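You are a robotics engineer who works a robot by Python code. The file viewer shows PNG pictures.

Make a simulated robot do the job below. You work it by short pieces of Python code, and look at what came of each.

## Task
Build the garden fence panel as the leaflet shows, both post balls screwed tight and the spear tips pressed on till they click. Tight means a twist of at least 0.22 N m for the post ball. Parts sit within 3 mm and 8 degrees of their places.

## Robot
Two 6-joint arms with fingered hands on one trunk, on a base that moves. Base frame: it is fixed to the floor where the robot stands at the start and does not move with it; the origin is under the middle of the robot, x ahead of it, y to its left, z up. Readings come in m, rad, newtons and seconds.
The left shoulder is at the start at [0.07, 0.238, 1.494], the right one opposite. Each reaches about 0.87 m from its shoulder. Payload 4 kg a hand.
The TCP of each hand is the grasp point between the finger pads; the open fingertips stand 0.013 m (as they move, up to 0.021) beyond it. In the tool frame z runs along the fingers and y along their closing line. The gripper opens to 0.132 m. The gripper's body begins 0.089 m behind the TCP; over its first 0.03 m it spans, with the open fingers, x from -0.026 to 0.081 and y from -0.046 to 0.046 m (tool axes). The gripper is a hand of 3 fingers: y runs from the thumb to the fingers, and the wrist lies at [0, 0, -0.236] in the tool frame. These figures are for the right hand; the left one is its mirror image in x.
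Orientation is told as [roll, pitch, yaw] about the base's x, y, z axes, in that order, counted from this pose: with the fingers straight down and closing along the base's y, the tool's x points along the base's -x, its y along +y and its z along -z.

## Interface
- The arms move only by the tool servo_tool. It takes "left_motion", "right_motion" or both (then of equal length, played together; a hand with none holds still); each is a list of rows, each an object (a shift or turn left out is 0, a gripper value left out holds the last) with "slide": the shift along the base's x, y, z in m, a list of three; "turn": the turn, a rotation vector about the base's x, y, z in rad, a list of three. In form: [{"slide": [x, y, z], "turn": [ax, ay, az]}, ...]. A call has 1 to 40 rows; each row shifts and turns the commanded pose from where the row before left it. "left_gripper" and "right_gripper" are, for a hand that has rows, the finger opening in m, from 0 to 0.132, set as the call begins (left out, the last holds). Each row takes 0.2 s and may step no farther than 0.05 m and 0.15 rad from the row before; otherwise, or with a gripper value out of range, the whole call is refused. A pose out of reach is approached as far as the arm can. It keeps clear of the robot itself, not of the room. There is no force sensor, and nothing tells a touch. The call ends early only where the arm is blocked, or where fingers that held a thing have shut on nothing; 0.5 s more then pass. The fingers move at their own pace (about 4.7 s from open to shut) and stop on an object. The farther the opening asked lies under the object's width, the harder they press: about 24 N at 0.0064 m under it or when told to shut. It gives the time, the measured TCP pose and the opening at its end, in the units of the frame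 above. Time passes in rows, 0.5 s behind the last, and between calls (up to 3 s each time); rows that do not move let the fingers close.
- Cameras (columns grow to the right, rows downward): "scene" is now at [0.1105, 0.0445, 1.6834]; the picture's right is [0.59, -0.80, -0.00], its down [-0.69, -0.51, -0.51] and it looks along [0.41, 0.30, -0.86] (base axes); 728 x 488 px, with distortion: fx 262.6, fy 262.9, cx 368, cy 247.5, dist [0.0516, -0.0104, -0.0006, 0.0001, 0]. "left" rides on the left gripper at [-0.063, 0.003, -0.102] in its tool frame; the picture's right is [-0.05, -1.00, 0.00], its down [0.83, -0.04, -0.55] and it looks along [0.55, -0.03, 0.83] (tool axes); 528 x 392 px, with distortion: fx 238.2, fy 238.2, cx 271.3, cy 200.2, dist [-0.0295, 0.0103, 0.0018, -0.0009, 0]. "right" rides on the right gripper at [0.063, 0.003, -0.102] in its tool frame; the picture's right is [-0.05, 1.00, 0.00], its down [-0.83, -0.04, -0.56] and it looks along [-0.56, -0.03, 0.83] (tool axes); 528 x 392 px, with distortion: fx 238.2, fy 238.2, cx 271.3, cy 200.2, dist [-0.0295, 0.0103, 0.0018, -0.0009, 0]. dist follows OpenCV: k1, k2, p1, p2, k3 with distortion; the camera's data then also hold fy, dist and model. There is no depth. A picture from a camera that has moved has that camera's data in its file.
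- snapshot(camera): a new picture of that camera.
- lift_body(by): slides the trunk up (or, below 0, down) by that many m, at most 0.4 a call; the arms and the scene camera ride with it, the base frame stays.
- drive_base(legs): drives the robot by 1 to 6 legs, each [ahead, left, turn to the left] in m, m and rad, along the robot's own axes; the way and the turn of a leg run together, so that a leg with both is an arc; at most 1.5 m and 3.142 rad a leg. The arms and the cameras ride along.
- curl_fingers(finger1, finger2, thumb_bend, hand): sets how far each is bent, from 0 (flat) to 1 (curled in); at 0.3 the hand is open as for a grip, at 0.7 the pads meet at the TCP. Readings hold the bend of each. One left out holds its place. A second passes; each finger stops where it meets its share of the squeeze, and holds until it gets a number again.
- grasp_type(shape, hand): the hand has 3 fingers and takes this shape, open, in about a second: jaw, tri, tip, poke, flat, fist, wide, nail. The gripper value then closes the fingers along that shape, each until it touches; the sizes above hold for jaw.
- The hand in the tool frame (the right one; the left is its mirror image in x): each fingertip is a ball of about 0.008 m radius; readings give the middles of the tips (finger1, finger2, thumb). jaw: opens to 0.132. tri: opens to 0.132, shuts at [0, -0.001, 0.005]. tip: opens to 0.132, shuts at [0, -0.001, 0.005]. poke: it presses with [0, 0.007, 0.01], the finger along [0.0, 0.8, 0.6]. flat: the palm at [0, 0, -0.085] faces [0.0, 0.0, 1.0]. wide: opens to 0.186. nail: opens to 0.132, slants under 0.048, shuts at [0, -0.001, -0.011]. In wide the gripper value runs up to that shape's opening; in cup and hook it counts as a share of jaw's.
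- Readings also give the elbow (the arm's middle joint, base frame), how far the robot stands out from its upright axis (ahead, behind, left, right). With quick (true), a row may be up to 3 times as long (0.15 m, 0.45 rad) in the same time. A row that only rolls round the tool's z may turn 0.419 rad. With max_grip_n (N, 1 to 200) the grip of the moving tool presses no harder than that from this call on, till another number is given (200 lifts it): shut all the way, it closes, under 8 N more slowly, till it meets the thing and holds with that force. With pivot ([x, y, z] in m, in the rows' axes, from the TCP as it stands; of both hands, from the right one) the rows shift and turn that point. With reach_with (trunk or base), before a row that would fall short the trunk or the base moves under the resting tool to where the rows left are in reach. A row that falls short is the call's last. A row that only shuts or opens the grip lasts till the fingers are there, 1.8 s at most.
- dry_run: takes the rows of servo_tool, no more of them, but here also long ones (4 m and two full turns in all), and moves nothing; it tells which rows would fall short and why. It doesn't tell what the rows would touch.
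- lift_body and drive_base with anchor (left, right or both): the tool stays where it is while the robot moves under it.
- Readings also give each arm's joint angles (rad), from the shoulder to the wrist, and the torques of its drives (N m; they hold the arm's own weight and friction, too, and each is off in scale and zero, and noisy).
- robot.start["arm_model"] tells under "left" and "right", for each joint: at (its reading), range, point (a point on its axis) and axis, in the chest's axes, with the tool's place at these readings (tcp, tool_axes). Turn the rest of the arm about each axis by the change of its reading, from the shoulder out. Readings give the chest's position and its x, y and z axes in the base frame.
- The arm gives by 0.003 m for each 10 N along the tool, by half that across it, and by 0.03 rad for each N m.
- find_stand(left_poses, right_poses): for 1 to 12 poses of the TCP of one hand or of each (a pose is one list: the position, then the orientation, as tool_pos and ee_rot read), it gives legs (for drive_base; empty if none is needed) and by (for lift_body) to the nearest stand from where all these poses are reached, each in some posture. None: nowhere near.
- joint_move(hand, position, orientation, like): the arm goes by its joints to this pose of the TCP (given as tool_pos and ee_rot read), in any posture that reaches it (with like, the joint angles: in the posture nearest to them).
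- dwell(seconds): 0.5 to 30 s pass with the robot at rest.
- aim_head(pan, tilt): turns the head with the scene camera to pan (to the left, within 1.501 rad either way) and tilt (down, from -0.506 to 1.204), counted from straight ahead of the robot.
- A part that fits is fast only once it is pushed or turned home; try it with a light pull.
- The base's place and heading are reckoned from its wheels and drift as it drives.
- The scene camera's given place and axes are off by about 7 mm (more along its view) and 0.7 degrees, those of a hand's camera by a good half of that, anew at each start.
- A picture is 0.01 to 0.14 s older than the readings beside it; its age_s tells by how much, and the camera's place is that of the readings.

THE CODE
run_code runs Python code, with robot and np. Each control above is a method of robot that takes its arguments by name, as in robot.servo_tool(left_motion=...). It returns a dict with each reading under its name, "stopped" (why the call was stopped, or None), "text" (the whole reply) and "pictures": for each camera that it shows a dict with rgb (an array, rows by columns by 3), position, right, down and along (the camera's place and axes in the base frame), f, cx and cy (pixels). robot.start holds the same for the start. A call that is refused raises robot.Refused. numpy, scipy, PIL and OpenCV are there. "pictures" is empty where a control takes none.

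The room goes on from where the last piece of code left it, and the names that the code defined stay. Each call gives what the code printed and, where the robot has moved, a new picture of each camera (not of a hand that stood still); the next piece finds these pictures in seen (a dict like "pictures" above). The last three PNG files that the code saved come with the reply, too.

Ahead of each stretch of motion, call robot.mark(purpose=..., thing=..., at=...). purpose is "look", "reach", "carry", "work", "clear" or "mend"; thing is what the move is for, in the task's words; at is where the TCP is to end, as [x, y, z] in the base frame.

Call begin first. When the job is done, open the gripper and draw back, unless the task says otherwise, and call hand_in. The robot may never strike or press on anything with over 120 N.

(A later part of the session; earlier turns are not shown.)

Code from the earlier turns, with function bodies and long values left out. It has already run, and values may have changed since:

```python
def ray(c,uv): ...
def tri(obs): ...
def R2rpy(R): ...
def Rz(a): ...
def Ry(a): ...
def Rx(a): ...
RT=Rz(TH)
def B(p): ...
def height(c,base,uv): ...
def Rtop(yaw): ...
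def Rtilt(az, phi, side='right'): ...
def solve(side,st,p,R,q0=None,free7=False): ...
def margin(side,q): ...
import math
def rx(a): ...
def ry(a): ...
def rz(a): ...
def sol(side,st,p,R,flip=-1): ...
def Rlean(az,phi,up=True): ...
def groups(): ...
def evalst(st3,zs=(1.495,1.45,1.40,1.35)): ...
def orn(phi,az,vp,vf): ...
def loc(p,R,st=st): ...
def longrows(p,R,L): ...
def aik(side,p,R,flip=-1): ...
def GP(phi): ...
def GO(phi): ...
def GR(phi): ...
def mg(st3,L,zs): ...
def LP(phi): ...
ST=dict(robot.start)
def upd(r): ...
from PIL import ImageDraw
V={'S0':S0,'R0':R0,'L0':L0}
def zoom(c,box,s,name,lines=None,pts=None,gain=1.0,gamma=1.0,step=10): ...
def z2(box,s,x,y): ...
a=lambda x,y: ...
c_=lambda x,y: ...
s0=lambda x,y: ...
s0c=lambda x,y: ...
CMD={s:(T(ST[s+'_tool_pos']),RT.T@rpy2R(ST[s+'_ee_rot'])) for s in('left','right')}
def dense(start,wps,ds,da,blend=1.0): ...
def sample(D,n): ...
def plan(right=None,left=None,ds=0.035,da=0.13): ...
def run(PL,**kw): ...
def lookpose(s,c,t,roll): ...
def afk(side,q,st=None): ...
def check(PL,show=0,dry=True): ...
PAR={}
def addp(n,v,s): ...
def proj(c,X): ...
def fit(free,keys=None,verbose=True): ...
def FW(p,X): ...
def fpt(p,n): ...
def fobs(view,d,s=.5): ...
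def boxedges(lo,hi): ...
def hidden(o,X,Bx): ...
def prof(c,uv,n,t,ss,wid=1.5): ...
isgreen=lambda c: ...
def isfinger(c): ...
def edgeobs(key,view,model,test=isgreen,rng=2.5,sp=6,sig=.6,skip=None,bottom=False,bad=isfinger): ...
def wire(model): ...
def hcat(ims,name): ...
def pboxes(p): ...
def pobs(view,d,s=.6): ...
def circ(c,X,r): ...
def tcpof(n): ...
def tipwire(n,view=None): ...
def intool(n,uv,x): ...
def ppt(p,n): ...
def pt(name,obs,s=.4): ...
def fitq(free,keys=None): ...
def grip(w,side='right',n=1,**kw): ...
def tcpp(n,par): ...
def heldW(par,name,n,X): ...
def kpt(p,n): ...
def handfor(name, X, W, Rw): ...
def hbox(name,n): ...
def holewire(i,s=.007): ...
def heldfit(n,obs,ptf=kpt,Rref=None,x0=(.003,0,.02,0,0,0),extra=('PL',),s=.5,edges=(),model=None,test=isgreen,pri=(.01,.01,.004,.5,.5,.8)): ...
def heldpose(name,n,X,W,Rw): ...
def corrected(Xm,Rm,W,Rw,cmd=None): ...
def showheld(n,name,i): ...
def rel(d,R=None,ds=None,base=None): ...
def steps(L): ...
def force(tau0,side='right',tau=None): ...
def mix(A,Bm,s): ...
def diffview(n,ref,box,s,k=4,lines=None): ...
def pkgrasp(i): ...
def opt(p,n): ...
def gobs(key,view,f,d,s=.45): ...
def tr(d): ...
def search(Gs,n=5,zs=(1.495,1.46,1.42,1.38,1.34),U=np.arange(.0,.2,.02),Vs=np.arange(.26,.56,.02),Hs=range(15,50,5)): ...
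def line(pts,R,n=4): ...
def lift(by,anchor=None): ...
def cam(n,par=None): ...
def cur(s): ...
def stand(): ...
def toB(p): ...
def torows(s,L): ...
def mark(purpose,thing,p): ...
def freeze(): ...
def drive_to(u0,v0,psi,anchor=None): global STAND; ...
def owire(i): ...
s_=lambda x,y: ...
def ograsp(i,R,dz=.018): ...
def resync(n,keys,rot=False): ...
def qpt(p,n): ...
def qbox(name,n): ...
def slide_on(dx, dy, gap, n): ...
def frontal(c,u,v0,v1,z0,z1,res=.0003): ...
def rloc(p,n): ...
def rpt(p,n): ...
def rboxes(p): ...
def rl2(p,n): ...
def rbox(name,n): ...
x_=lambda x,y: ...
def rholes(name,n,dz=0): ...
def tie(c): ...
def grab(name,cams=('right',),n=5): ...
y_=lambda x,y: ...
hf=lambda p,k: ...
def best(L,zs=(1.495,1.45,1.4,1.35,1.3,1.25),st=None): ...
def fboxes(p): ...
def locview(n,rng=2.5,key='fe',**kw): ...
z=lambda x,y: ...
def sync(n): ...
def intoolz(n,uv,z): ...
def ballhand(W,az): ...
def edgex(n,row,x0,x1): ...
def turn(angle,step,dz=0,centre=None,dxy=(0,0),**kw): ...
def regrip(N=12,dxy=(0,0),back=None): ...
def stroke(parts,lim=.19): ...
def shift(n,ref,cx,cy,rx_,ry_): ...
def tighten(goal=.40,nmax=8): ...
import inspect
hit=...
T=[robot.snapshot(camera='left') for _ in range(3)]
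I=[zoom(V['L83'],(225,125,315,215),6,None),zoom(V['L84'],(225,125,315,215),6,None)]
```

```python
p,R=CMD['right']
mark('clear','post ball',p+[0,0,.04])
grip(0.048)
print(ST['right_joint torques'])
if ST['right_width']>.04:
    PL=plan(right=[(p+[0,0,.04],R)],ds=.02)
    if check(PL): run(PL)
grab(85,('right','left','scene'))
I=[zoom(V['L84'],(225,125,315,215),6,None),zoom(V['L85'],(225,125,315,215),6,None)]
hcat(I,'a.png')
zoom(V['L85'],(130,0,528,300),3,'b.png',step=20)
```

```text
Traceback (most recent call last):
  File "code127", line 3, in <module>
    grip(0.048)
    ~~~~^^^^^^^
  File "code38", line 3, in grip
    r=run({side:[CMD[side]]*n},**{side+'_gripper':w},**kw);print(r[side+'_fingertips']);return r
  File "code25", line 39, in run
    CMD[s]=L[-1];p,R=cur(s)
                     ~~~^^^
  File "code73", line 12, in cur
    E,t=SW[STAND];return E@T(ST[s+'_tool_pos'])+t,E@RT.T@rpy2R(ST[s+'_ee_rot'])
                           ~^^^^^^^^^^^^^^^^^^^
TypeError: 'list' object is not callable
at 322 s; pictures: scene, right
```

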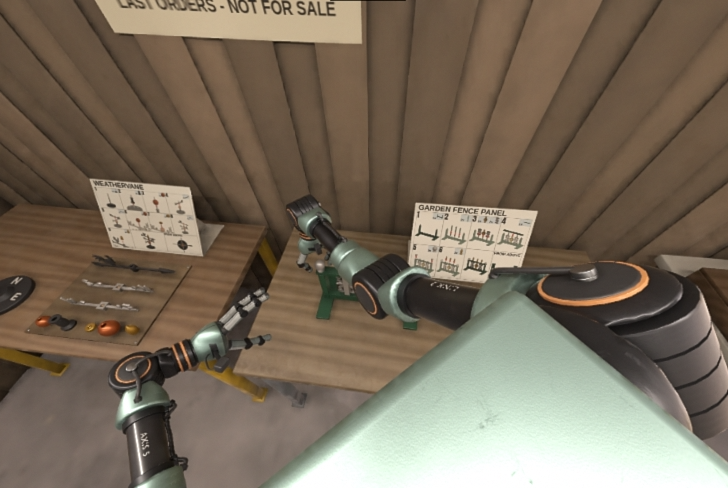

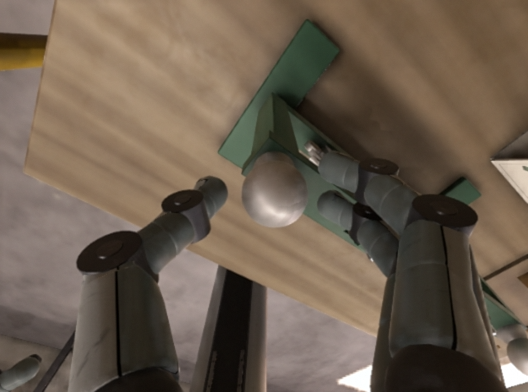

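```python
def T(p): return np.array(p,float)@RT
print(cur('right'),CMD['right'],ST['right_width'],ST['right_joint torques'],ST['right_joint angles'])
grab(85,('right','left','scene'))
I=[zoom(V['L84'],(225,125,315,215),6,None),zoom(V['L85'],(225,125,315,215),6,None)]
hcat(I,'a.png')
zoom(V['L85'],(130,0,528,300),3,'b.png',step=20)
for nm in ['SP1','SP2','SP3']:
    for az,ph in [(90,0),(60,0),(45,0),(30,0),(0,0),(90,10),(0,-10),(0,10)]:
        p=np.array(PAR[nm])+[0,0,-.03]
        q,m=sol('right',stand(),p,Rlean(az,ph));print(nm,az,ph,np.round(q,2),np.round(m,2))
```

```text
(array([0.6862, 0.7211, 0.9988]), array([[ 0.7758,  0.6309,  0.0006],
       [ 0.6309, -0.7758, -0.0008],
       [ 0.    ,  0.001 , -1.    ]])) (array([0.6854, 0.7218, 1.0002]), array([[ 0.7761,  0.6306,  0.    ],
       [ 0.6306, -0.7761,  0.    ],
       [ 0.    ,  0.    , -1.    ]])) 0.048 [16.29, -0.78, -0.21, 5.43, 0.1, 0.0, 0.05] [0.733, -0.098, 0.0, 0.801, -0.075, -1.534, 1.672]
SP1 90 0 [-0.72  0.82  0.    1.3   1.05 -0.69  0.4 ] [0.43 0.99 0.54 1.21 1.82 1.32 2.6 ]
SP1 60 0 [-0.72  0.82  0.    1.3   1.05 -0.69  0.92] [0.43 0.99 0.54 1.21 1.82 1.32 2.08]
SP1 45 0 [-0.72  0.82  0.    1.3   1.05 -0.69  1.19] [0.43 0.99 0.54 1.21 1.82 1.32 1.82]
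SP1 30 0 [-0.72  0.82  0.    1.3   1.05 -0.69  1.45] [0.43 0.99 0.54 1.21 1.82 1.32 1.55]
SP1 0 0 [-0.72  0.82  0.    1.3   1.05 -0.69  1.97] [0.43 0.99 0.54 1.21 1.82 1.32 1.03]
SP1 90 10 [-0.73  0.83  0.    1.18  1.51 -0.62 -0.03] [0.43 1.   0.52 1.14 1.35 1.39 2.97]
SP1 0 -10 [-0.57  0.81  0.    1.16  1.16 -0.92  1.81] [0.58 0.98 0.52 1.12 1.71 1.09 1.2 ]
SP1 0 10 [-0.82  0.79  0.    1.38  0.79 -0.48  2.21] [0.34 0.96 0.58 1.13 2.07 1.52 0.8 ]
SP2 90 0 [-0.74  0.85  0.    1.14  1.3  -0.61  0.13] [0.41 1.02 0.49 1.1  1.56 1.4  2.87]
SP2 60 0 [-0.74  0.85  0.    1.14  1.3  -0.61  0.66] [0.41 1.02 0.49 1.1  1.56 1.4  2.35]
SP2 45 0 [-0.74  0.85  0.    1.14  1.3  -0.61  0.92] [0.41 1.02 0.49 1.1  1.56 1.4  2.09]
SP2 30 0 [-0.74  0.85  0.    1.14  1.3  -0.61  1.18] [0.41 1.02 0.49 1.1  1.56 1.4  1.82]
SP2 0 0 [-0.74  0.85  0.    1.14  1.3  -0.61  1.7 ] [0.41 1.02 0.49 1.1  1.56 1.4  1.3 ]
SP2 90 10 [-0.7   0.84  0.    0.96  1.78 -0.65 -0.36] [0.45 1.01 0.31 0.93 1.09 1.36 2.64]
SP2 0 -10 [-0.58  0.84  0.    0.98  1.32 -0.87  1.58] [0.57 1.01 0.32 0.94 1.54 1.13 1.42]
SP2 0 10 [-0.85  0.82  0.    1.22  1.14 -0.37  1.87] [0.31 0.99 0.53 1.19 1.73 1.64 1.13]
SP3 90 0 [-0.7   0.85  0.    0.91  1.58 -0.61 -0.23] [0.45 1.02 0.25 0.87 1.28 1.39 2.77]
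SP3 60 0 [-0.7   0.85  0.    0.91  1.58 -0.61  0.29] [0.45 1.02 0.25 0.87 1.28 1.39 2.71]
SP3 45 0 [-0.7   0.85  0.    0.91  1.58 -0.61  0.56] [0.45 1.02 0.25 0.87 1.28 1.39 2.45]
SP3 30 0 [-0.7   0.85  0.    0.91  1.58 -0.61  0.82] [0.45 1.02 0.25 0.87 1.28 1.39 2.18]
SP3 0 0 [-0.7   0.85  0.    0.91  1.58 -0.61  1.34] [0.45 1.02 0.25 0.87 1.28 1.39 1.66]
SP3 90 10 [-0.57  0.83  0.    0.62  1.95 -0.78 -0.7 ] [0.58 1.   0.05 0.58 0.91 1.22 2.3 ]
SP3 0 -10 [-0.49  0.84  0.    0.69  1.48 -0.88  1.28] [0.66 1.01 0.09 0.66 1.39 1.13 1.72]
SP3 0 10 [-0.82  0.83  0.    1.01  1.66 -0.36  1.31] [0.33 1.   0.36 0.98 1.2  1.65 1.69]
at 322 s; pictures: a.png, b.png
```

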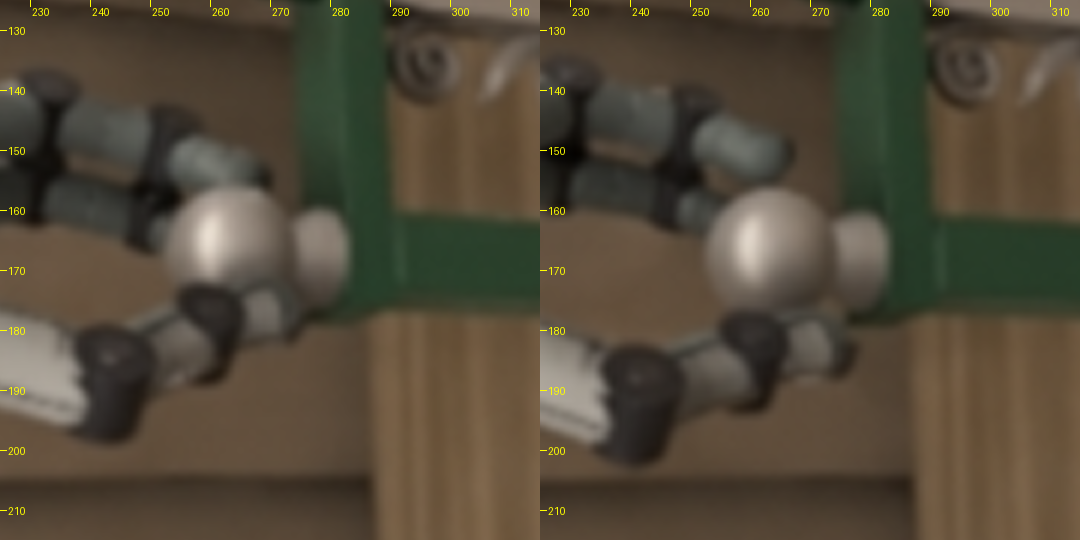

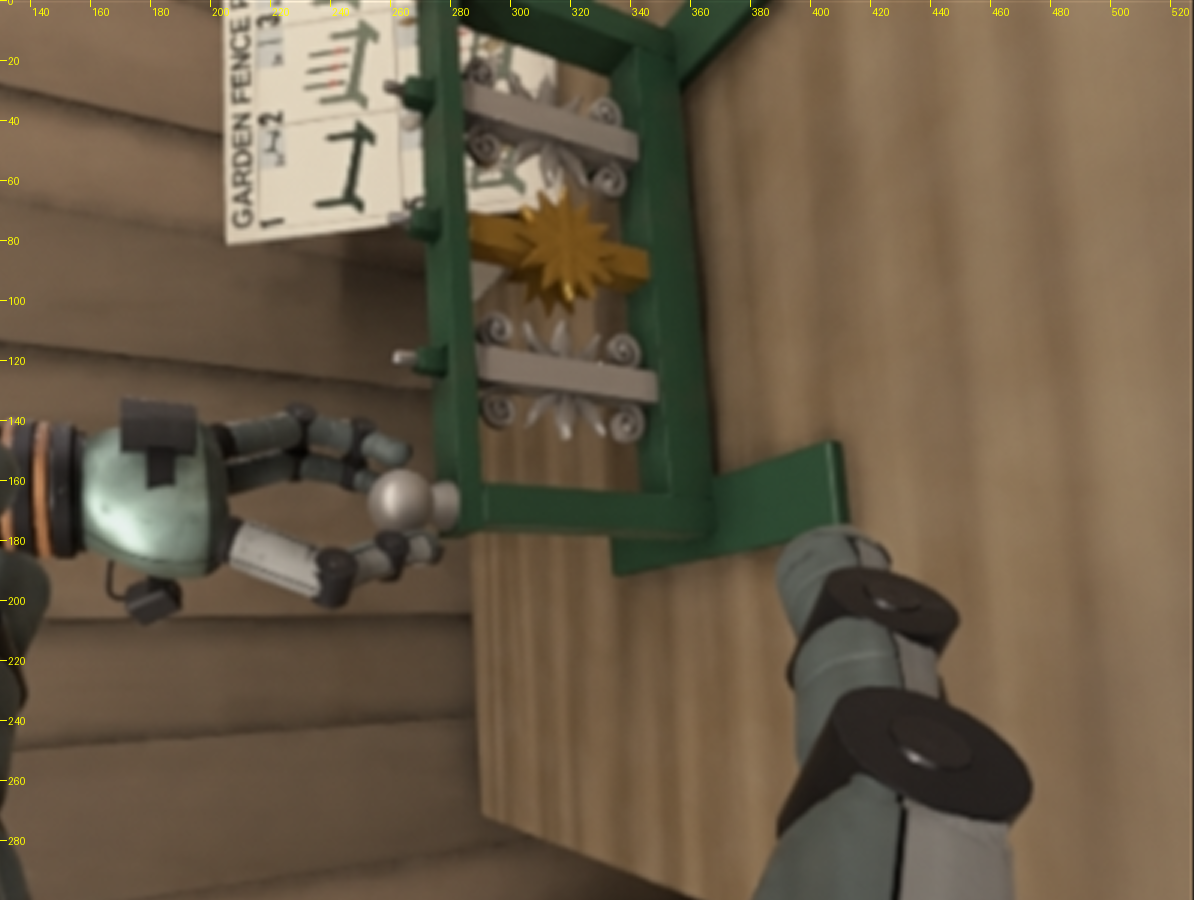

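```python
L_=[]
for n_ in V:
    try: c_=cam(n_)
    except Exception as e: continue
    X_=np.array(PAR['SP1'])-[0,0,.03];d_=X_-c_['position']
    if d_@c_['along']<=0: continue
    uv=proj(c_,np.array([X_]))[0]
    if 0<uv[0]<c_['rgb'].shape[1] and 0<uv[1]<c_['rgb'].shape[0]:
        L_.append((round(float(np.linalg.norm(d_)),3),n_,np.round(uv),round(math.degrees(math.asin(-d_[2]/np.linalg.norm(d_))))))
L_.sort(key=lambda x:x[0]);print(L_[:30])
ims=[]
for d_,n_,uv,el in L_[:8]:
    I_=zoom(cam(n_),(uv[0]-50,uv[1]-50,uv[0]+50,uv[1]+50),4,None,step=20);ImageDraw.Draw(I_).text((150,380),n_,fill='white');ims.append(I_)
hcat(ims[:4],'a.png');hcat(ims[4:],'b.png')
```

```text
[(0.223, 'R34', array([168., 164.]), 65), (0.223, 'R35', array([168., 164.]), 65), (0.245, 'R36', array([179., 166.]), 68), (0.255, 'R33', array([181., 162.]), 68), (0.266, 'R58', array([ 91., 107.]), 53), (0.271, 'R41', array([172.,  58.]), 58), (0.277, 'R40', array([173.,  59.]), 58), (0.298, 'R57', array([178., 227.]), 46), (0.308, 'R76', array([169., 226.]), 45), (0.312, 'R32', array([182., 247.]), 57), (0.313, 'R31', array([182., 249.]), 57), (0.315, 'R4', array([256., 352.]), 68), (0.316, 'R15', array([199., 381.]), 63), (0.337, 'R23', array([137., 390.]), 56), (0.442, 'R65', array([ 40., 161.]), 41), (0.471, 'R72', array([345., 277.]), 37), (0.474, 'R71', array([305., 285.]), 36), (0.484, 'R2', array([213., 365.]), 50), (0.554, 'R43', array([189., 367.]), 43), (0.578, 'R55', array([218., 390.]), 28), (0.582, 'R42', array([196., 351.]), 46), (0.598, 'R54', array([222., 375.]), 31), (0.621, 'R49', array([163., 361.]), 38), (0.648, 'R48', array([176., 342.]), 40), (0.686, 'L31', array([323.,   5.]), 27), (0.732, 'R85', array([453., 328.]), 23), (0.734, 'R84', array([450., 329.]), 22), (0.74, 'R83',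 array([389., 347.]), 22), (0.838, 'L2', array([148., 145.]), 16), (0.941, 'S58', array([412., 347.]), 71)]
at 322 s; pictures: a.png, b.png
```

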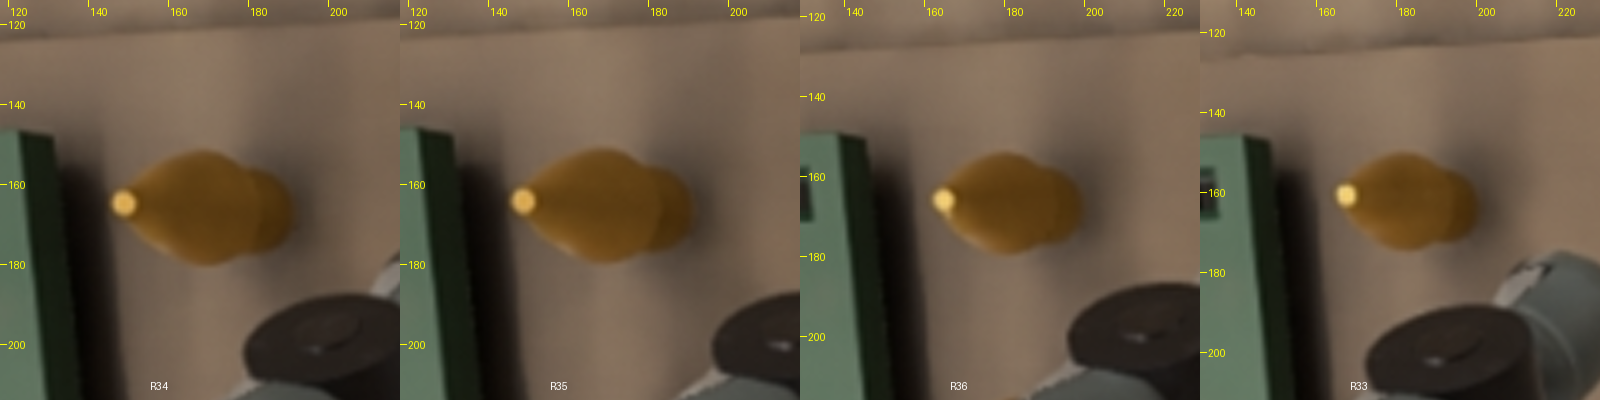

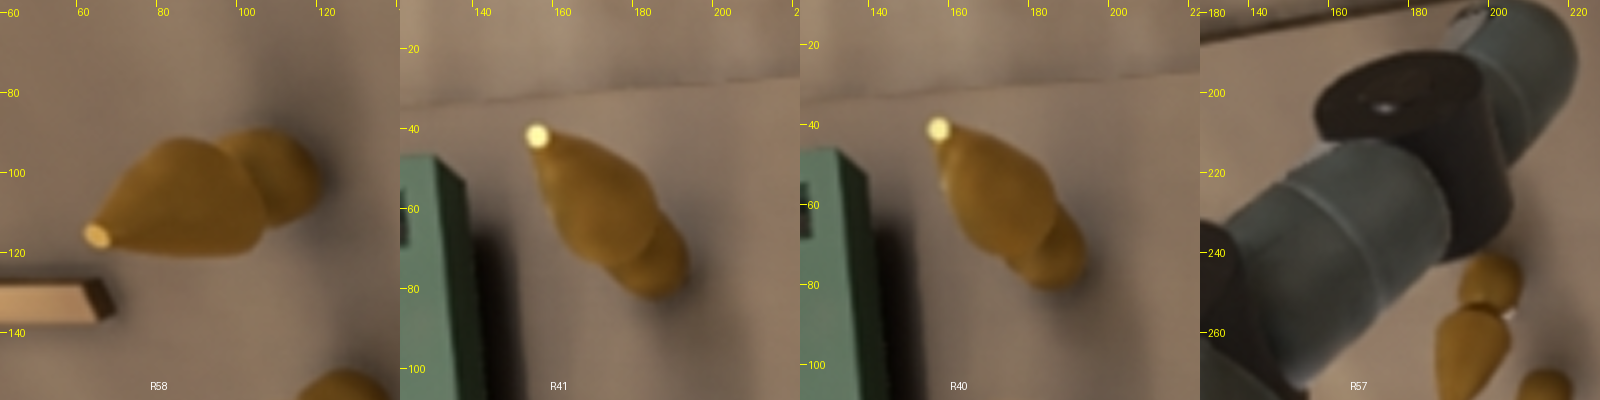

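```python
L_=[]
for nm in ['SP1','SP2','SP3']:
  for n_ in V:
    try: c_=cam(n_)
    except Exception as e: continue
    X_=np.array(PAR[nm])-[0,0,.03];d_=X_-c_['position']
    if d_@c_['along']<=0: continue
    uv=proj(c_,np.array([X_]))[0]
    if 0<uv[0]<c_['rgb'].shape[1] and 0<uv[1]<c_['rgb'].shape[0]:
        px=c_['rgb'][int(uv[1]),int(uv[0])].astype(float)
        if px[2]<.45*px[0] and px[0]>50:
            L_.append((round(math.degrees(math.asin(-d_[2]/np.linalg.norm(d_)))),round(float(np.linalg.norm(d_)),3),n_,np.round(uv),nm))
L_.sort(key=lambda x:x[0]);print(L_[:30])
ims=[]
for el,d_,n_,uv,nm in [x for x in L_ if x[1]<.6][:8]:
    I_=zoom(cam(n_),(uv[0]-28,uv[1]-28,uv[0]+28,uv[1]+28),7,None,step=10,gamma=.8);ImageDraw.Draw(I_).text((150,380),n_+nm,fill='white');ims.append(I_)
hcat(ims[:4],'a.png');hcat(ims[4:],'b.png')
```

```text
[(14, 0.951, 'L2', array([134., 148.]), 'SP3'), (15, 0.894, 'L2', array([140., 146.]), 'SP2'), (16, 0.838, 'L2', array([148., 145.]), 'SP1'), (27, 0.686, 'L31', array([323.,   5.]), 'SP1'), (28, 0.578, 'R55', array([218., 390.]), 'SP1'), (30, 0.567, 'R71', array([334., 315.]), 'SP3'), (31, 0.598, 'R54', array([222., 375.]), 'SP1'), (33, 0.519, 'R71', array([320., 301.]), 'SP2'), (33, 0.516, 'R72', array([364., 290.]), 'SP2'), (35, 0.375, 'R57', array([211., 291.]), 'SP3'), (36, 0.474, 'R71', array([305., 285.]), 'SP1'), (36, 0.488, 'R65', array([ 18., 183.]), 'SP2'), (37, 0.471, 'R72', array([345., 277.]), 'SP1'), (40, 0.334, 'R57', array([196., 261.]), 'SP2'), (41, 0.442, 'R65', array([ 40., 161.]), 'SP1'), (42, 0.624, 'R42', array([196., 376.]), 'SP2'), (43, 0.554, 'R43', array([189., 367.]), 'SP1'), (43, 0.309, 'R58', array([133., 218.]), 'SP3'), (45, 0.376, 'R31', array([195., 331.]), 'SP3'), (45, 0.374, 'R32', array([195., 330.]),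 'SP3'), (46, 0.582, 'R42', array([196., 351.]), 'SP1'), (49, 0.283, 'R58', array([115., 169.]), 'SP2'), (50, 0.484, 'R2', array([213., 365.]), 'SP1'), (51, 0.341, 'R31', array([189., 291.]), 'SP2'), (51, 0.34, 'R32', array([189., 290.]), 'SP2'), (52, 1.018, 'S1', array([464., 269.]), 'SP3'), (52, 1.016, 'S3', array([464., 268.]), 'SP3'), (52, 1.016, 'S7', array([464., 269.]), 'SP3'), (52, 1.016, 'S8', array([464., 269.]), 'SP3'), (52, 1.017, 'S10', array([464., 269.]), 'SP3')]
at 322 s; pictures: a.png, b.png
```

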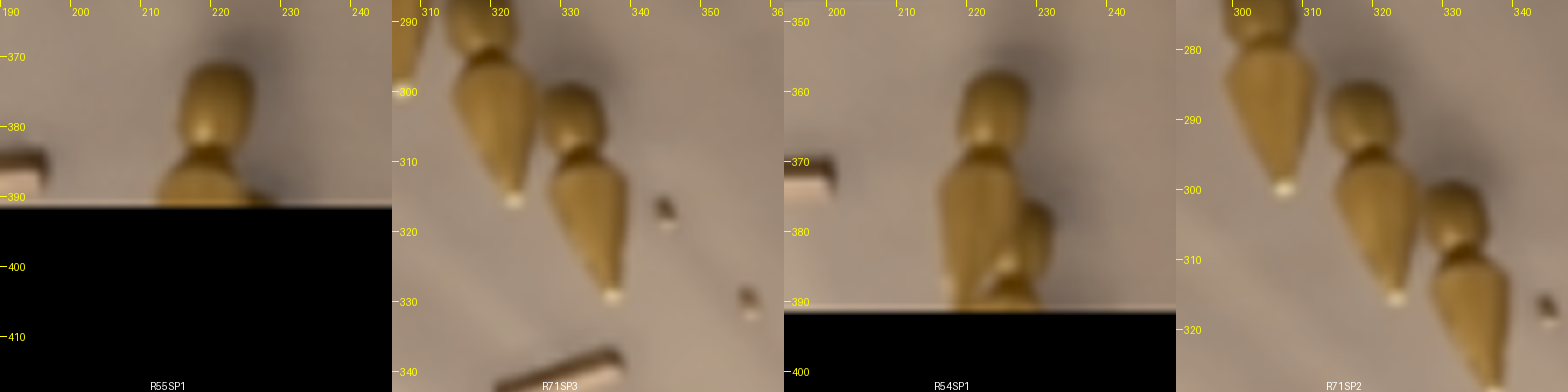

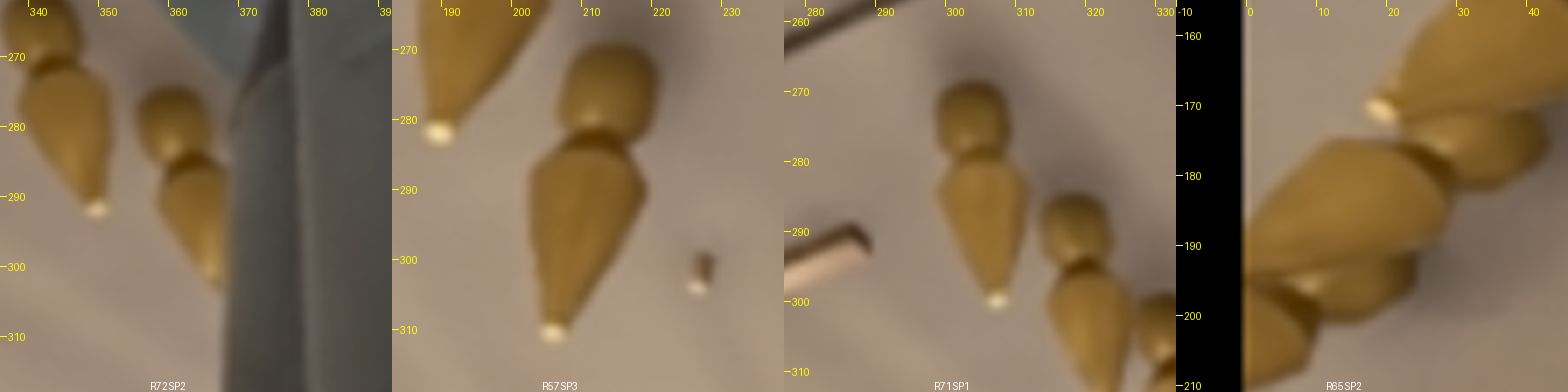

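```python
from scipy.ndimage import gaussian_filter
from scipy.optimize import least_squares
def prof_of(x):  # mm
    r0,h1,rn,h2,h3,r2,h4,rb,h5,rt,h6=x
    return np.array([0,h1,h2,h3,h4,h5,h6])*1e-3,np.array([r0,r0,rn,rn,r2,rb,rt])*1e-3
def raysof(c,uv):
    K=np.array([[c['f'],0,c['cx']],[0,c['f'],c['cy']],[0,0,1]]) if 0 else None
    return np.array([ray(c,q)[1] for q in uv])
def sil(o,D,base,axis,prof,fpx):
    # signed px distance (approx) of rays to body of revolution
    H,Rr=prof;hs=np.unique(np.concatenate([H,np.linspace(0,H[-1],40)]));rs=np.interp(hs,H,Rr)
    oo=o-base;oz=oo@axis;dz=D@axis
    t=(hs[None,:]-oz)/dz[:,None]
    Pp=oo[None,None,:]+t[:,:,None]*D[:,None,:]-hs[None,:,None]*axis
    rad=np.linalg.norm(Pp,axis=2)+1e-9;nrm=Pp/rad[:,:,None]
    g=np.sqrt(1+((nrm*D[:,None,:]).sum(2)/dz[:,None])**2)
    sd=((rad-rs[None,:])/g).min(1)
    return sd/np.linalg.norm(oo-axis*.03)*fpx
def patch(n_,base,axis=np.array([0,0,1.]),prof=None,band=3.0):
    c=cam(n_);uv=proj(c,np.array([base,base+axis*.061]));lo=np.maximum(uv.min(0)-35,1).astype(int);hi=np.minimum(uv.max(0)+35,np.array(c['rgb'].shape[1::-1])-2).astype(int)
    Y,X=np.mgrid[lo[1]:hi[1],lo[0]:hi[0]];q=np.c_[X.ravel(),Y.ravel()]
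    D=raysof(c,q.astype(float));D/=np.linalg.norm(D,axis=1)[:,None]
    s=sil(c['position'],D,base,axis,prof,238.);m=np.abs(s)<band
    px=c['rgb'][q[m,1],q[m,0]].astype(float)
    return dict(o=c['position'],D=D[m],q=q[m],b=px[:,2]/(px[:,0]+1),c=c,base=base,n=n_,s0=s[m])
x0=np.array([9,15,5,20,22,10,27,11.3,33,2,61.])
PT=[patch(n_,np.array([*PAR[nm][:2],.789]),prof=prof_of(x0)) for n_,nm in [('R57','SP3'),('R71','SP1'),('R58','SP1'),('R58','SP2'),('R34','SP1'),('R41','SP1'),('R55','SP1'),('R72','SP1')]]
def resid(z):
    out=[(z[:11]-x0)*.03]
    for k,P_ in enumerate(PT):
        e=z[11+4*k:15+4*k];b=P_['base']+(e[0]*P_['c']['right']+e[1]*P_['c']['down'])*1e-3
        s=sil(P_['o'],P_['D'],b,np.array([0,0,1.]),prof_of(z[:11]),238.)
        out.append((e[2]+(e[3]-e[2])/(1+np.exp(-s/.5))-P_['b'])*5)
    return np.concatenate(out)
z=least_squares(resid,np.r_[x0,np.tile([0,0,.25,.72],len(PT))],loss='soft_l1',f_scale=.3,max_nfev=30,diff_step=None).x
print(np.round(z[:11],1));print(np.round(z[11:].reshape(-1,4),2))
PROF=prof_of(z[:11])
def spwire(base,axis=np.array([0,0,1.]),prof=None):
    H,Rr=prof or PROF;a=np.cross(axis,[1,0,0]);a/=np.linalg.norm(a);b=np.cross(axis,a)
    return [[base+axis*h+r*(a*math.cos(t)+b*math.sin(t)) for t in np.linspace(0,6.284,20)] for h,r in zip(H,Rr)]
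ims=[]
for k,P_ in enumerate(PT):
    e=z[11+4*k:15+4*k];b=P_['base']+(e[0]*P_['c']['right']+e[1]*P_['c']['down'])*1e-3;uv=proj(P_['c'],np.array([b+[0,0,.03]]))[0]
    ims.append(zoom(P_['c'],(uv[0]-33,uv[1]-33,uv[0]+33,uv[1]+33),6,None,lines=spwire(b),gamma=.8))
hcat(ims[:4],'a.png');hcat(ims[4:],'b.png')
```

```text
[ 9.9 11.3  7.4 15.  21.9 12.  28.7  8.6 42.5  2.7 58.6]
[[-0.22  0.59  0.23  0.7 ]
 [ 0.97  0.08  0.25  0.69]
 [-0.19  0.53  0.19  0.66]
 [-0.03  0.47  0.2   0.68]
 [-0.49  1.52  0.22  0.67]
 [ 0.69  1.36  0.23  0.7 ]
 [ 0.74  2.18  0.21  0.71]
 [ 0.47  0.7   0.23  0.69]]
at 322 s; pictures: a.png, b.png
```

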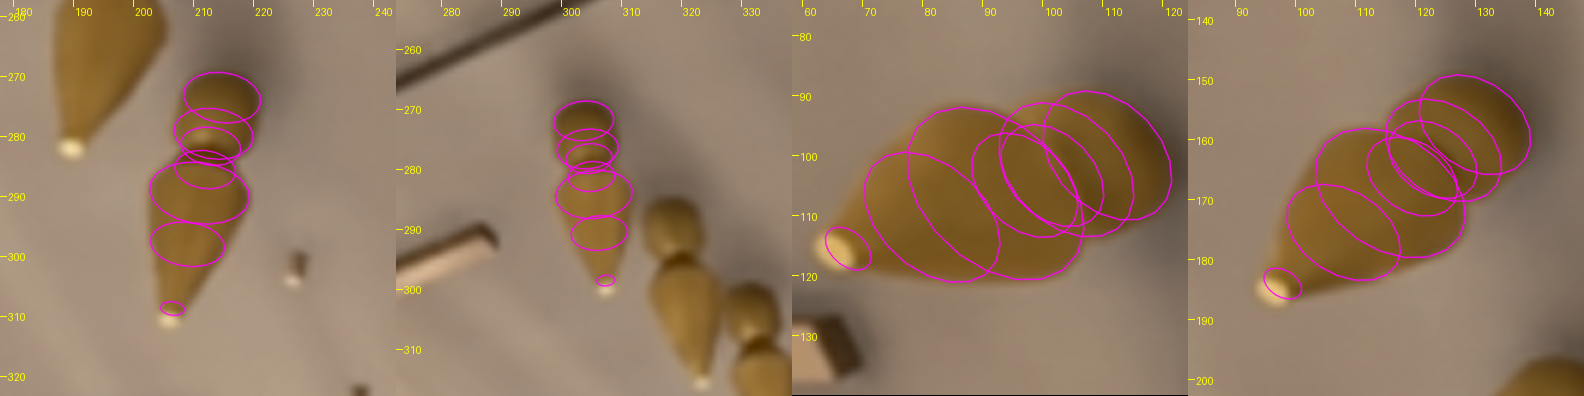

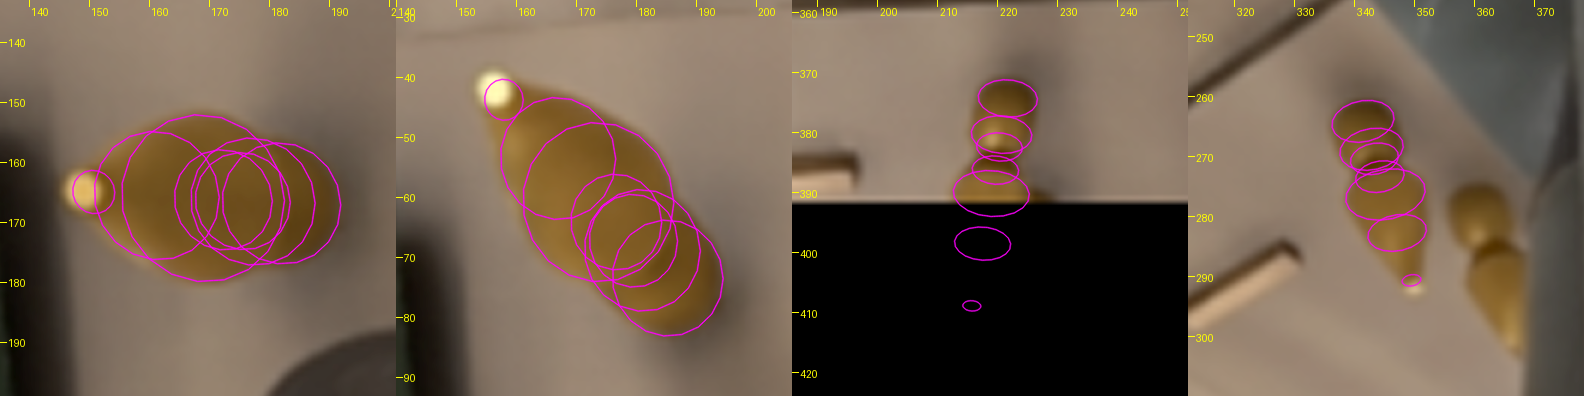

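```python
PROF=prof_of([9.7,11.5,6.8,15.5,21.5,11.8,29,8.5,42.5,2.2,60.5])
RS=Rlean(60,0);sfoot=np.array([0,.0018,.0045+.0315])
def sphand(W,R=RS): return np.array(W)-R@sfoot,R
p,R=CMD['right']
b1=np.array([*PAR['SP1'][:2],.789]);g1=sphand(b1)[0];print(g1)
PL=plan(right=[(p+[0,0,.04],R,.02),(np.array([.62,.63,1.055]),Rlean(45,0)),(np.array([.56,.36,1.02]),RS),(g1+[0,.02,.09],RS),(g1+[0,0,.048],RS,.02)],ds=.04)
if check(PL):
    mark('reach','spear tip',g1)
    run(PL)
    grab(86,('right','left','scene'));sync('R86')
    c=cam('R86');uv=proj(c,np.array([b1+[0,0,.03]]))[0]
    zoom(c,(uv[0]-70,uv[1]-50,uv[0]+70,uv[1]+150),5,'a.png',lines=sum([spwire(np.array([*PAR[k][:2],.789]))[::2] for k in ['SP1','SP2','SP3']],[]),gamma=.8)
```

```text
[0.5497 0.1116 0.825 ]
right 22 rows; margins [-0.16  0.1  -0.08  0.36  1.76  0.03  0.92] min|j6| 0.37 step 0.37 end [-0.97  1.05  0.    1.53  1.1  -0.59  1.18]
right hand would fall short: row 16, 17, 18, 19 (row 16: the arm can't take that pose from this posture; short by 0.04 m and 0.0 rad; another posture of the arm reaches the last pose; with reach_with the robot looks for a place from which the rows are in reach)
right
at 322 s; pictures: scene
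```

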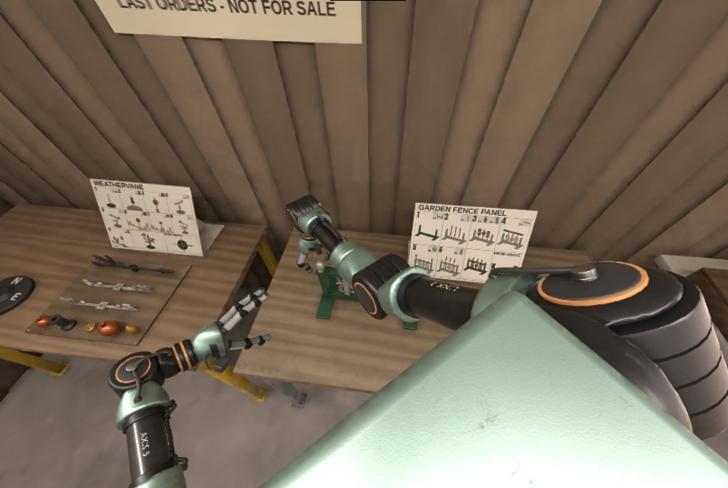

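```python
for u in [.50,.55,.60,.64,.68]:
    print('u',u)
    for z_ in [1.08,1.05,1.02,.98,.94,.90,.87,.84]:
        print(z_,' '.join('%5.2f(%d)'%(lambda m:(m.min(),m.argmin()+1))(np.array(sol('right',stand(),np.array([u,v,z_]),RS)[1])) for v in [-.01,.05,.11,.18,.25,.32,.40,.48,.56,.64]))
```

```text
u 0.5
1.08 -1.01(3) -1.38(3) -1.73(3) -1.95(3) -1.71(3) -0.80(3)  0.07(4) -0.12(6) -0.16(2) -0.33(2)
1.05 -0.81(3) -1.10(3) -1.35(3) -1.46(3) -1.16(3) -0.36(3)  0.15(4) -0.02(6) -0.13(2) -0.29(2)
1.02 -0.70(1) -0.83(3) -1.00(3) -1.01(3) -0.70(3)  0.00(3)  0.22(4)  0.09(6) -0.10(2) -0.26(2)
0.98 -0.66(1) -0.53(1) -0.58(3) -0.51(3) -0.19(3)  0.30(4)  0.34(4)  0.19(2) -0.06(2) -0.21(2)
0.94 -0.63(1) -0.51(1) -0.39(1) -0.25(1)  0.15(1)  0.43(4)  0.46(6)  0.19(2) -0.03(2) -0.17(2)
0.9 -0.22(1) -0.23(1) -0.13(1)  0.08(1)  0.30(1)  0.50(1)  0.44(2)  0.19(2) -0.00(2) -0.13(2)
0.87  0.00(1)  0.00(1)  0.07(1)  0.21(1)  0.38(1)  0.55(1)  0.41(2)  0.18(2)  0.01(2) -0.10(2)
0.84  0.18(1)  0.17(1)  0.21(1)  0.32(1)  0.45(1)  0.59(1)  0.38(2)  0.18(2)  0.03(2) -0.08(2)
u 0.55
1.08 -0.89(3) -1.18(3) -1.43(3) -1.55(3) -1.31(3) -0.61(3)  0.21(4) -0.10(6) -0.10(6) -0.14(2)
1.05 -0.71(3) -0.95(3) -1.14(3) -1.18(3) -0.92(3) -0.29(3)  0.27(4)  0.00(6) -0.01(6) -0.12(2)
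1.02 -0.55(1) -0.72(3) -0.85(3) -0.84(3) -0.57(3) -0.01(3)  0.31(6)  0.10(6)  0.08(2) -0.10(2)
0.98 -0.53(1) -0.43(3) -0.50(3) -0.43(3) -0.16(3)  0.32(3)  0.37(6)  0.22(6)  0.09(2) -0.07(2)
0.94 -0.52(1) -0.39(1) -0.27(1) -0.13(1)  0.17(3)  0.54(4)  0.46(6)  0.31(2)  0.10(2) -0.05(2)
0.9 -0.07(1) -0.09(1) -0.00(1)  0.20(1)  0.42(1)  0.62(1)  0.53(2)  0.29(2)  0.10(2) -0.03(2)
0.87  0.15(1)  0.14(1)  0.20(1)  0.33(1)  0.50(1)  0.66(1)  0.49(2)  0.28(2)  0.11(2) -0.01(2)
0.84  0.33(1)  0.31(1)  0.34(1)  0.44(1)  0.57(1)  0.66(2)  0.45(2)  0.27(2)  0.12(2)  0.00(2)
u 0.6
1.08 -0.72(3) -0.94(3) -1.11(3) -1.15(3) -0.92(3) -0.38(3)  0.28(6) -0.04(6) -0.08(6) -0.01(6)
1.05 -0.57(3) -0.76(3) -0.88(3) -0.88(3) -0.64(3) -0.15(3)  0.30(6)  0.04(6)  0.01(6)  0.02(2)
1.02 -0.42(3) -0.57(3) -0.66(3) -0.62(3) -0.39(3)  0.07(3)  0.33(6)  0.13(6)  0.10(6)  0.03(2)
0.98 -0.40(1) -0.33(3) -0.37(3) -0.30(3) -0.07(3)  0.33(3)  0.39(6)  0.24(6)  0.20(2)  0.04(2)
0.94 -0.40(1) -0.28(1) -0.16(1) -0.03(1)  0.21(3)  0.56(3)  0.47(6)  0.36(6)  0.20(2)  0.05(2)
0.9  0.15(1)  0.12(1)  0.13(3)  0.24(3)  0.45(3)  0.73(6)  0.56(6)  0.37(2)  0.19(2)  0.06(2)
0.87  0.29(3)  0.27(3)  0.30(3)  0.40(3)  0.60(3)  0.76(2)  0.55(2)  0.35(2)  0.19(2)  0.07(2)
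0.84  0.19(3)  0.41(3)  0.44(3)  0.55(3)  0.71(1)  0.70(2)  0.51(2)  0.34(2)  0.19(2)  0.09(2)
u 0.64
1.08 -0.57(3) -0.74(3) -0.85(3) -0.85(3) -0.64(3) -0.20(3)  0.26(6) -0.00(6) -0.04(6)  0.02(6)
1.05 -0.44(3) -0.59(3) -0.67(3) -0.65(3) -0.43(3) -0.02(3)  0.29(6)  0.08(6)  0.04(6)  0.11(6)
1.02 -0.31(3) -0.43(3) -0.49(3) -0.44(3) -0.23(3)  0.15(3)  0.33(6)  0.16(6)  0.13(6)  0.12(2)
0.98 -0.29(1) -0.22(3) -0.25(3) -0.18(3)  0.03(3)  0.37(3)  0.40(6)  0.27(6)  0.25(6)  0.12(2)
0.94 -0.01(1) -0.18(1) -0.07(1)  0.06(3)  0.26(3)  0.57(3)  0.48(6)  0.38(6)  0.26(2)  0.13(2)
0.9  0.21(3)  0.17(3)  0.19(3)  0.28(3)  0.47(3)  0.72(6)  0.57(6)  0.42(2)  0.25(2)  0.14(2)
0.87  0.18(3)  0.31(3)  0.33(3)  0.43(3)  0.61(3)  0.77(6)  0.58(2)  0.40(2)  0.25(2)  0.16(2)
0.84  0.02(3)  0.26(3)  0.45(3)  0.57(3)  0.73(3)  0.71(2)  0.54(2)  0.38(2)  0.24(2)  0.05(3)
u 0.68
1.08 -0.41(3) -0.54(3) -0.62(3) -0.59(3) -0.39(3) -0.02(3)  0.24(6)  0.04(6)  0.01(6)  0.07(6)
1.05 -0.31(3) -0.42(3) -0.47(3) -0.43(3) -0.23(3)  0.11(3)  0.28(6)  0.11(6)  0.09(6)  0.16(6)
1.02 -0.20(3) -0.29(3) -0.32(3) -0.27(3) -0.07(3)  0.25(3)  0.33(6)  0.19(6)  0.18(6)  0.22(2)
0.98 -0.18(1) -0.11(3) -0.12(3) -0.05(3)  0.14(3)  0.43(3)  0.40(6)  0.30(6)  0.30(6)  0.21(2)
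0.94  0.11(3)  0.07(3)  0.07(3)  0.15(3)  0.33(3)  0.60(3)  0.49(6)  0.41(6)  0.31(2)  0.22(2)
0.9  0.14(3)  0.24(3)  0.25(3)  0.34(3)  0.51(3)  0.70(6)  0.58(6)  0.46(2)  0.30(2)  0.17(3)
0.87 -0.00(3)  0.23(3)  0.38(3)  0.47(3)  0.63(3)  0.73(3)  0.60(2)  0.43(2)  0.29(2)  0.02(3)
0.84 -0.15(3)  0.07(3)  0.26(3)  0.42(3)  0.52(3)  0.56(3)  0.51(3)  0.37(3)  0.16(3) -0.13(3)
at 322 s; pictures: none, as the robot has not moved
```

```python
p,R=CMD['right']
W3=lambda *a: np.array(a,float)
PL=plan(right=[(p+[0,0,.04],R,.02),(W3(.645,.62,1.045),Rlean(45,0)),(W3(.59,.47,1.025),Rlean(55,0)),(W3(.57,.33,.97),RS),(W3(.558,.21,.895),RS),(g1+[0,0,.048],RS,.025)],ds=.04)
if check(PL):
    mark('reach','spear tip',g1)
    run(PL)
    grab(86,('right','left','scene'));sync('R86')
    c=cam('R86');uv=proj(c,np.array([b1+[0,0,.03]]))[0]
    zoom(c,(uv[0]-70,uv[1]-50,uv[0]+70,uv[1]+150),5,'a.png',lines=sum([spwire(np.array([*PAR[k][:2],.789]))[::2] for k in ['SP1','SP2','SP3']],[]),gamma=.8)
```

```text
right 22 rows; margins [0.19 0.15 0.18 0.48 1.76 0.07 1.33] min|j6| 0.59 step 0.21 end [-0.97  1.05  0.    1.53  1.1  -0.59  1.18]
right at [0.5507 0.1119 0.8714] err mm [ 1.   0.3 -1.6] mrad [-6.  2. -3.] w 0.048 t 327.3 stopped None
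cam [ 0.4  0.3 -1.6] read [ 1.   0.3 -1.6]
at 327 s; pictures: scene, right, a.png
```

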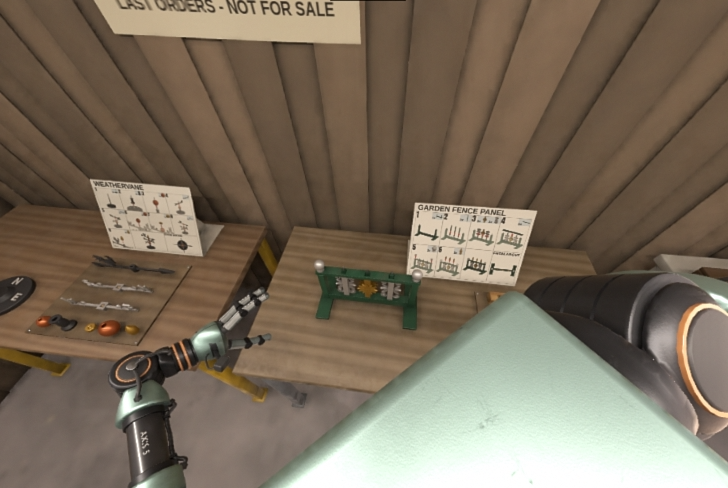

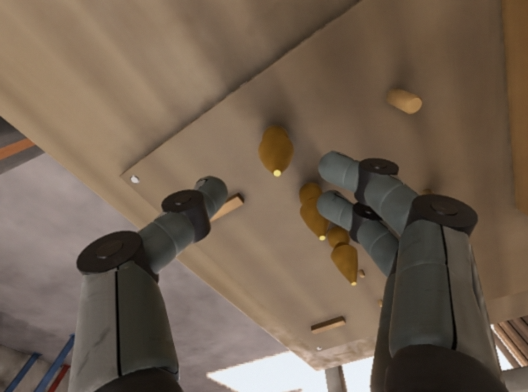

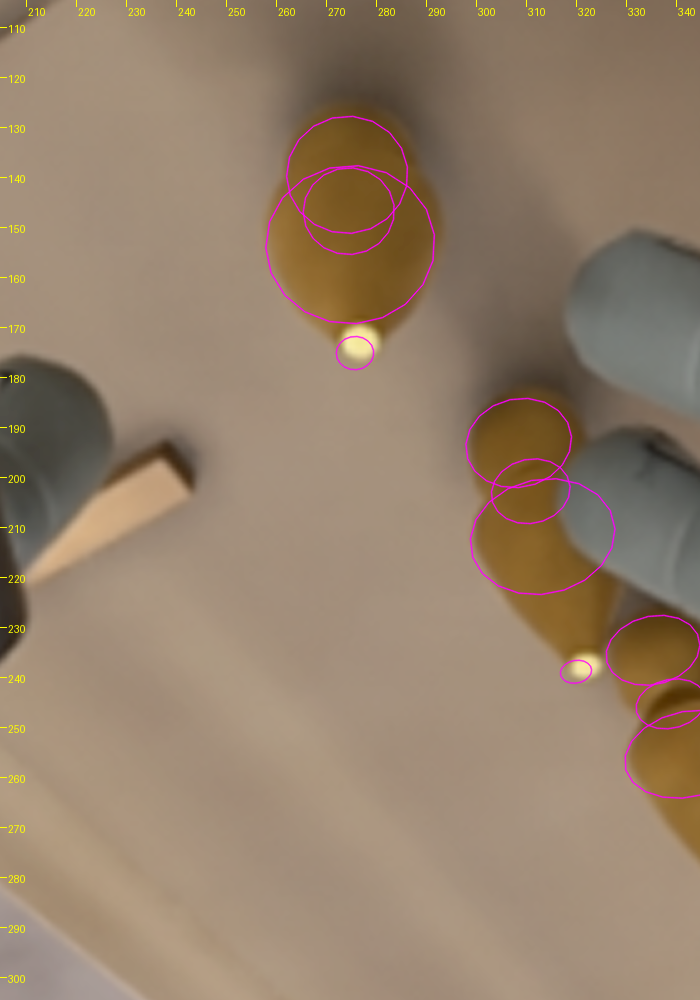

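```python
def apexpx(n,X,r=6):
    c=cam(n);uv=proj(c,np.array([X]))[0];g=c['rgb'].astype(float)[:,:,:2].mean(2)
    for it in range(3):
        Y,X_=np.mgrid[int(uv[1])-r:int(uv[1])+r+2,int(uv[0])-r:int(uv[0])+r+2];v=g[Y,X_];w=np.clip((v-np.median(v))/(v.max()-np.median(v))-.3,0,.4);uv=np.array([(w*X_).sum(),(w*Y).sum()])/w.sum()
    return uv
A_={k:apexpx('R86',np.array(PAR[k])) for k in ['SP1','SP2','SP3']};print(A_)
c=cam('R86')
def rs(d): return np.concatenate([proj(c,np.array([np.array(PAR[k])+d*1e-3]))[0]-A_[k] for k in A_]+[d*.15])
d=least_squares(rs,np.zeros(3));print(d.x,d.fun)
def spfit(views,base,axis=W3(0,0,1),apex={},pri=(3,3,1.5,1,1),band=3.5,its=2,masks={}):
    base0=np.array(base,float);axis0=np.array(axis,float);z=np.zeros(5)
    def pose(z): a=axis0+np.r_[np.radians(z[3:5]),0];a/=np.linalg.norm(a);return base0+z[:3]*1e-3,a
    for it in range(its):
        b,a=pose(z);PT=[patch(n,b,a,PROF,band if it==0 else 2.5) for n in views]
        for P_ in PT:
            if P_['n'] in masks:
                m=masks[P_['n']](P_['q'][:,0],P_['q'][:,1])
                for k in ['D','q','b','s0']: P_[k]=P_[k][m]
        def res(y):
            b,a=pose(y);out=[y[:5]/np.array(pri)]
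            for k,P_ in enumerate(PT):
                s=sil(P_['o'],P_['D'],b,a,PROF,238.);e=y[5+2*k:7+2*k];out.append((e[0]+(e[1]-e[0])/(1+np.exp(-s/.5))-P_['b'])*5)
            for n,uv in apex.items(): out+= [(proj(cam(n),np.array([b+a*.0605]))[0]-uv)*.8]*10
            return np.concatenate(out)
        o=least_squares(res,np.r_[z,np.tile([.23,.7],len(PT))],loss='soft_l1',f_scale=.5,max_nfev=25);z=o.x[:5]
    print('spfit d',np.round(z,2),'rms',round(np.sqrt(np.mean(o.fun**2)),2));return pose(z)
b,a=spfit(['R86'],b1,apex={'R86':A_['SP1']},pri=(3,3,1.5,.3,.3));print(b,a)
pt,Rt=tcpof('R86');print('in tool',np.round((b-pt)@Rt*1e3,1),np.round((b+a*.0315-pt)@Rt*1e3,1))
uv=proj(c,np.array([b+[0,0,.03]]))[0];zoom(c,(uv[0]-40,uv[1]-40,uv[0]+40,uv[1]+40),8,'a.png',lines=spwire(b,a),gamma=.8)
```

```text
{'SP1': array([276.7018, 172.8322]), 'SP2': array([321.8097, 237.6254]), 'SP3': array([353.3989, 283.4037])}
[1.6564 1.202  0.7137] [ 0.3085  0.1004 -0.4563 -0.4404  0.0838  0.3964  0.2485  0.1803  0.1071]
spfit d [ 2.53  2.77  3.99 -0.01  0.28] rms 0.33
[0.5538 0.1135 0.793 ] [-0.0002  0.0048  1.    ]
in tool [ 3.5  2.2 78.4] [ 3.5  2.2 46.9]
at 327 s; pictures: a.png
```

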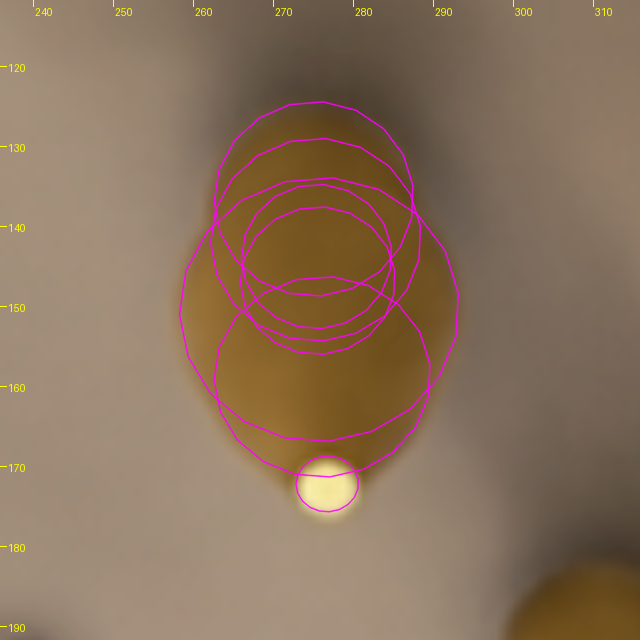

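```python
dSP=d.x*1e-3-(tcpof('R86')[0]-CMD['right'][0])
g1=sphand(b1+dSP)[0];print(g1,CMD['right'][0])
PL=plan(right=[(g1,RS)],ds=.018)
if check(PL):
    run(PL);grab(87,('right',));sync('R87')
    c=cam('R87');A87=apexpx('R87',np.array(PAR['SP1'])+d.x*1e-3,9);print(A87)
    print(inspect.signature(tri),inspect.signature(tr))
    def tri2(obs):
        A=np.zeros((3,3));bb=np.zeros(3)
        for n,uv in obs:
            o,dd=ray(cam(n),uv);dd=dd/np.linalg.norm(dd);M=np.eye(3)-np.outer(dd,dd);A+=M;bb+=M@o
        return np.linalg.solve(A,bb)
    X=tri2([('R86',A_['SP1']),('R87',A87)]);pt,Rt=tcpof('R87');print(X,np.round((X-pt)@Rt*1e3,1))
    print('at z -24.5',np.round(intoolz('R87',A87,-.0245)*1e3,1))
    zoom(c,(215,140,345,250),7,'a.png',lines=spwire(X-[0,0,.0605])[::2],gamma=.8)
```

```text
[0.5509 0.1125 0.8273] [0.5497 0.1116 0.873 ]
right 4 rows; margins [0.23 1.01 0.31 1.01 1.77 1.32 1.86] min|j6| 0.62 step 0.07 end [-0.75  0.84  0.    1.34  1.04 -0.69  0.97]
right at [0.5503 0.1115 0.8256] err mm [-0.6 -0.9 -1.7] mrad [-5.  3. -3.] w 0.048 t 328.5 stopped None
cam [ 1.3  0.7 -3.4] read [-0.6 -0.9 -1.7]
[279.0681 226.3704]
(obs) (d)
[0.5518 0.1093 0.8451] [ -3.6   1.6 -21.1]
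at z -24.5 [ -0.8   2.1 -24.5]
at 329 s; pictures: scene, right, a.png
```

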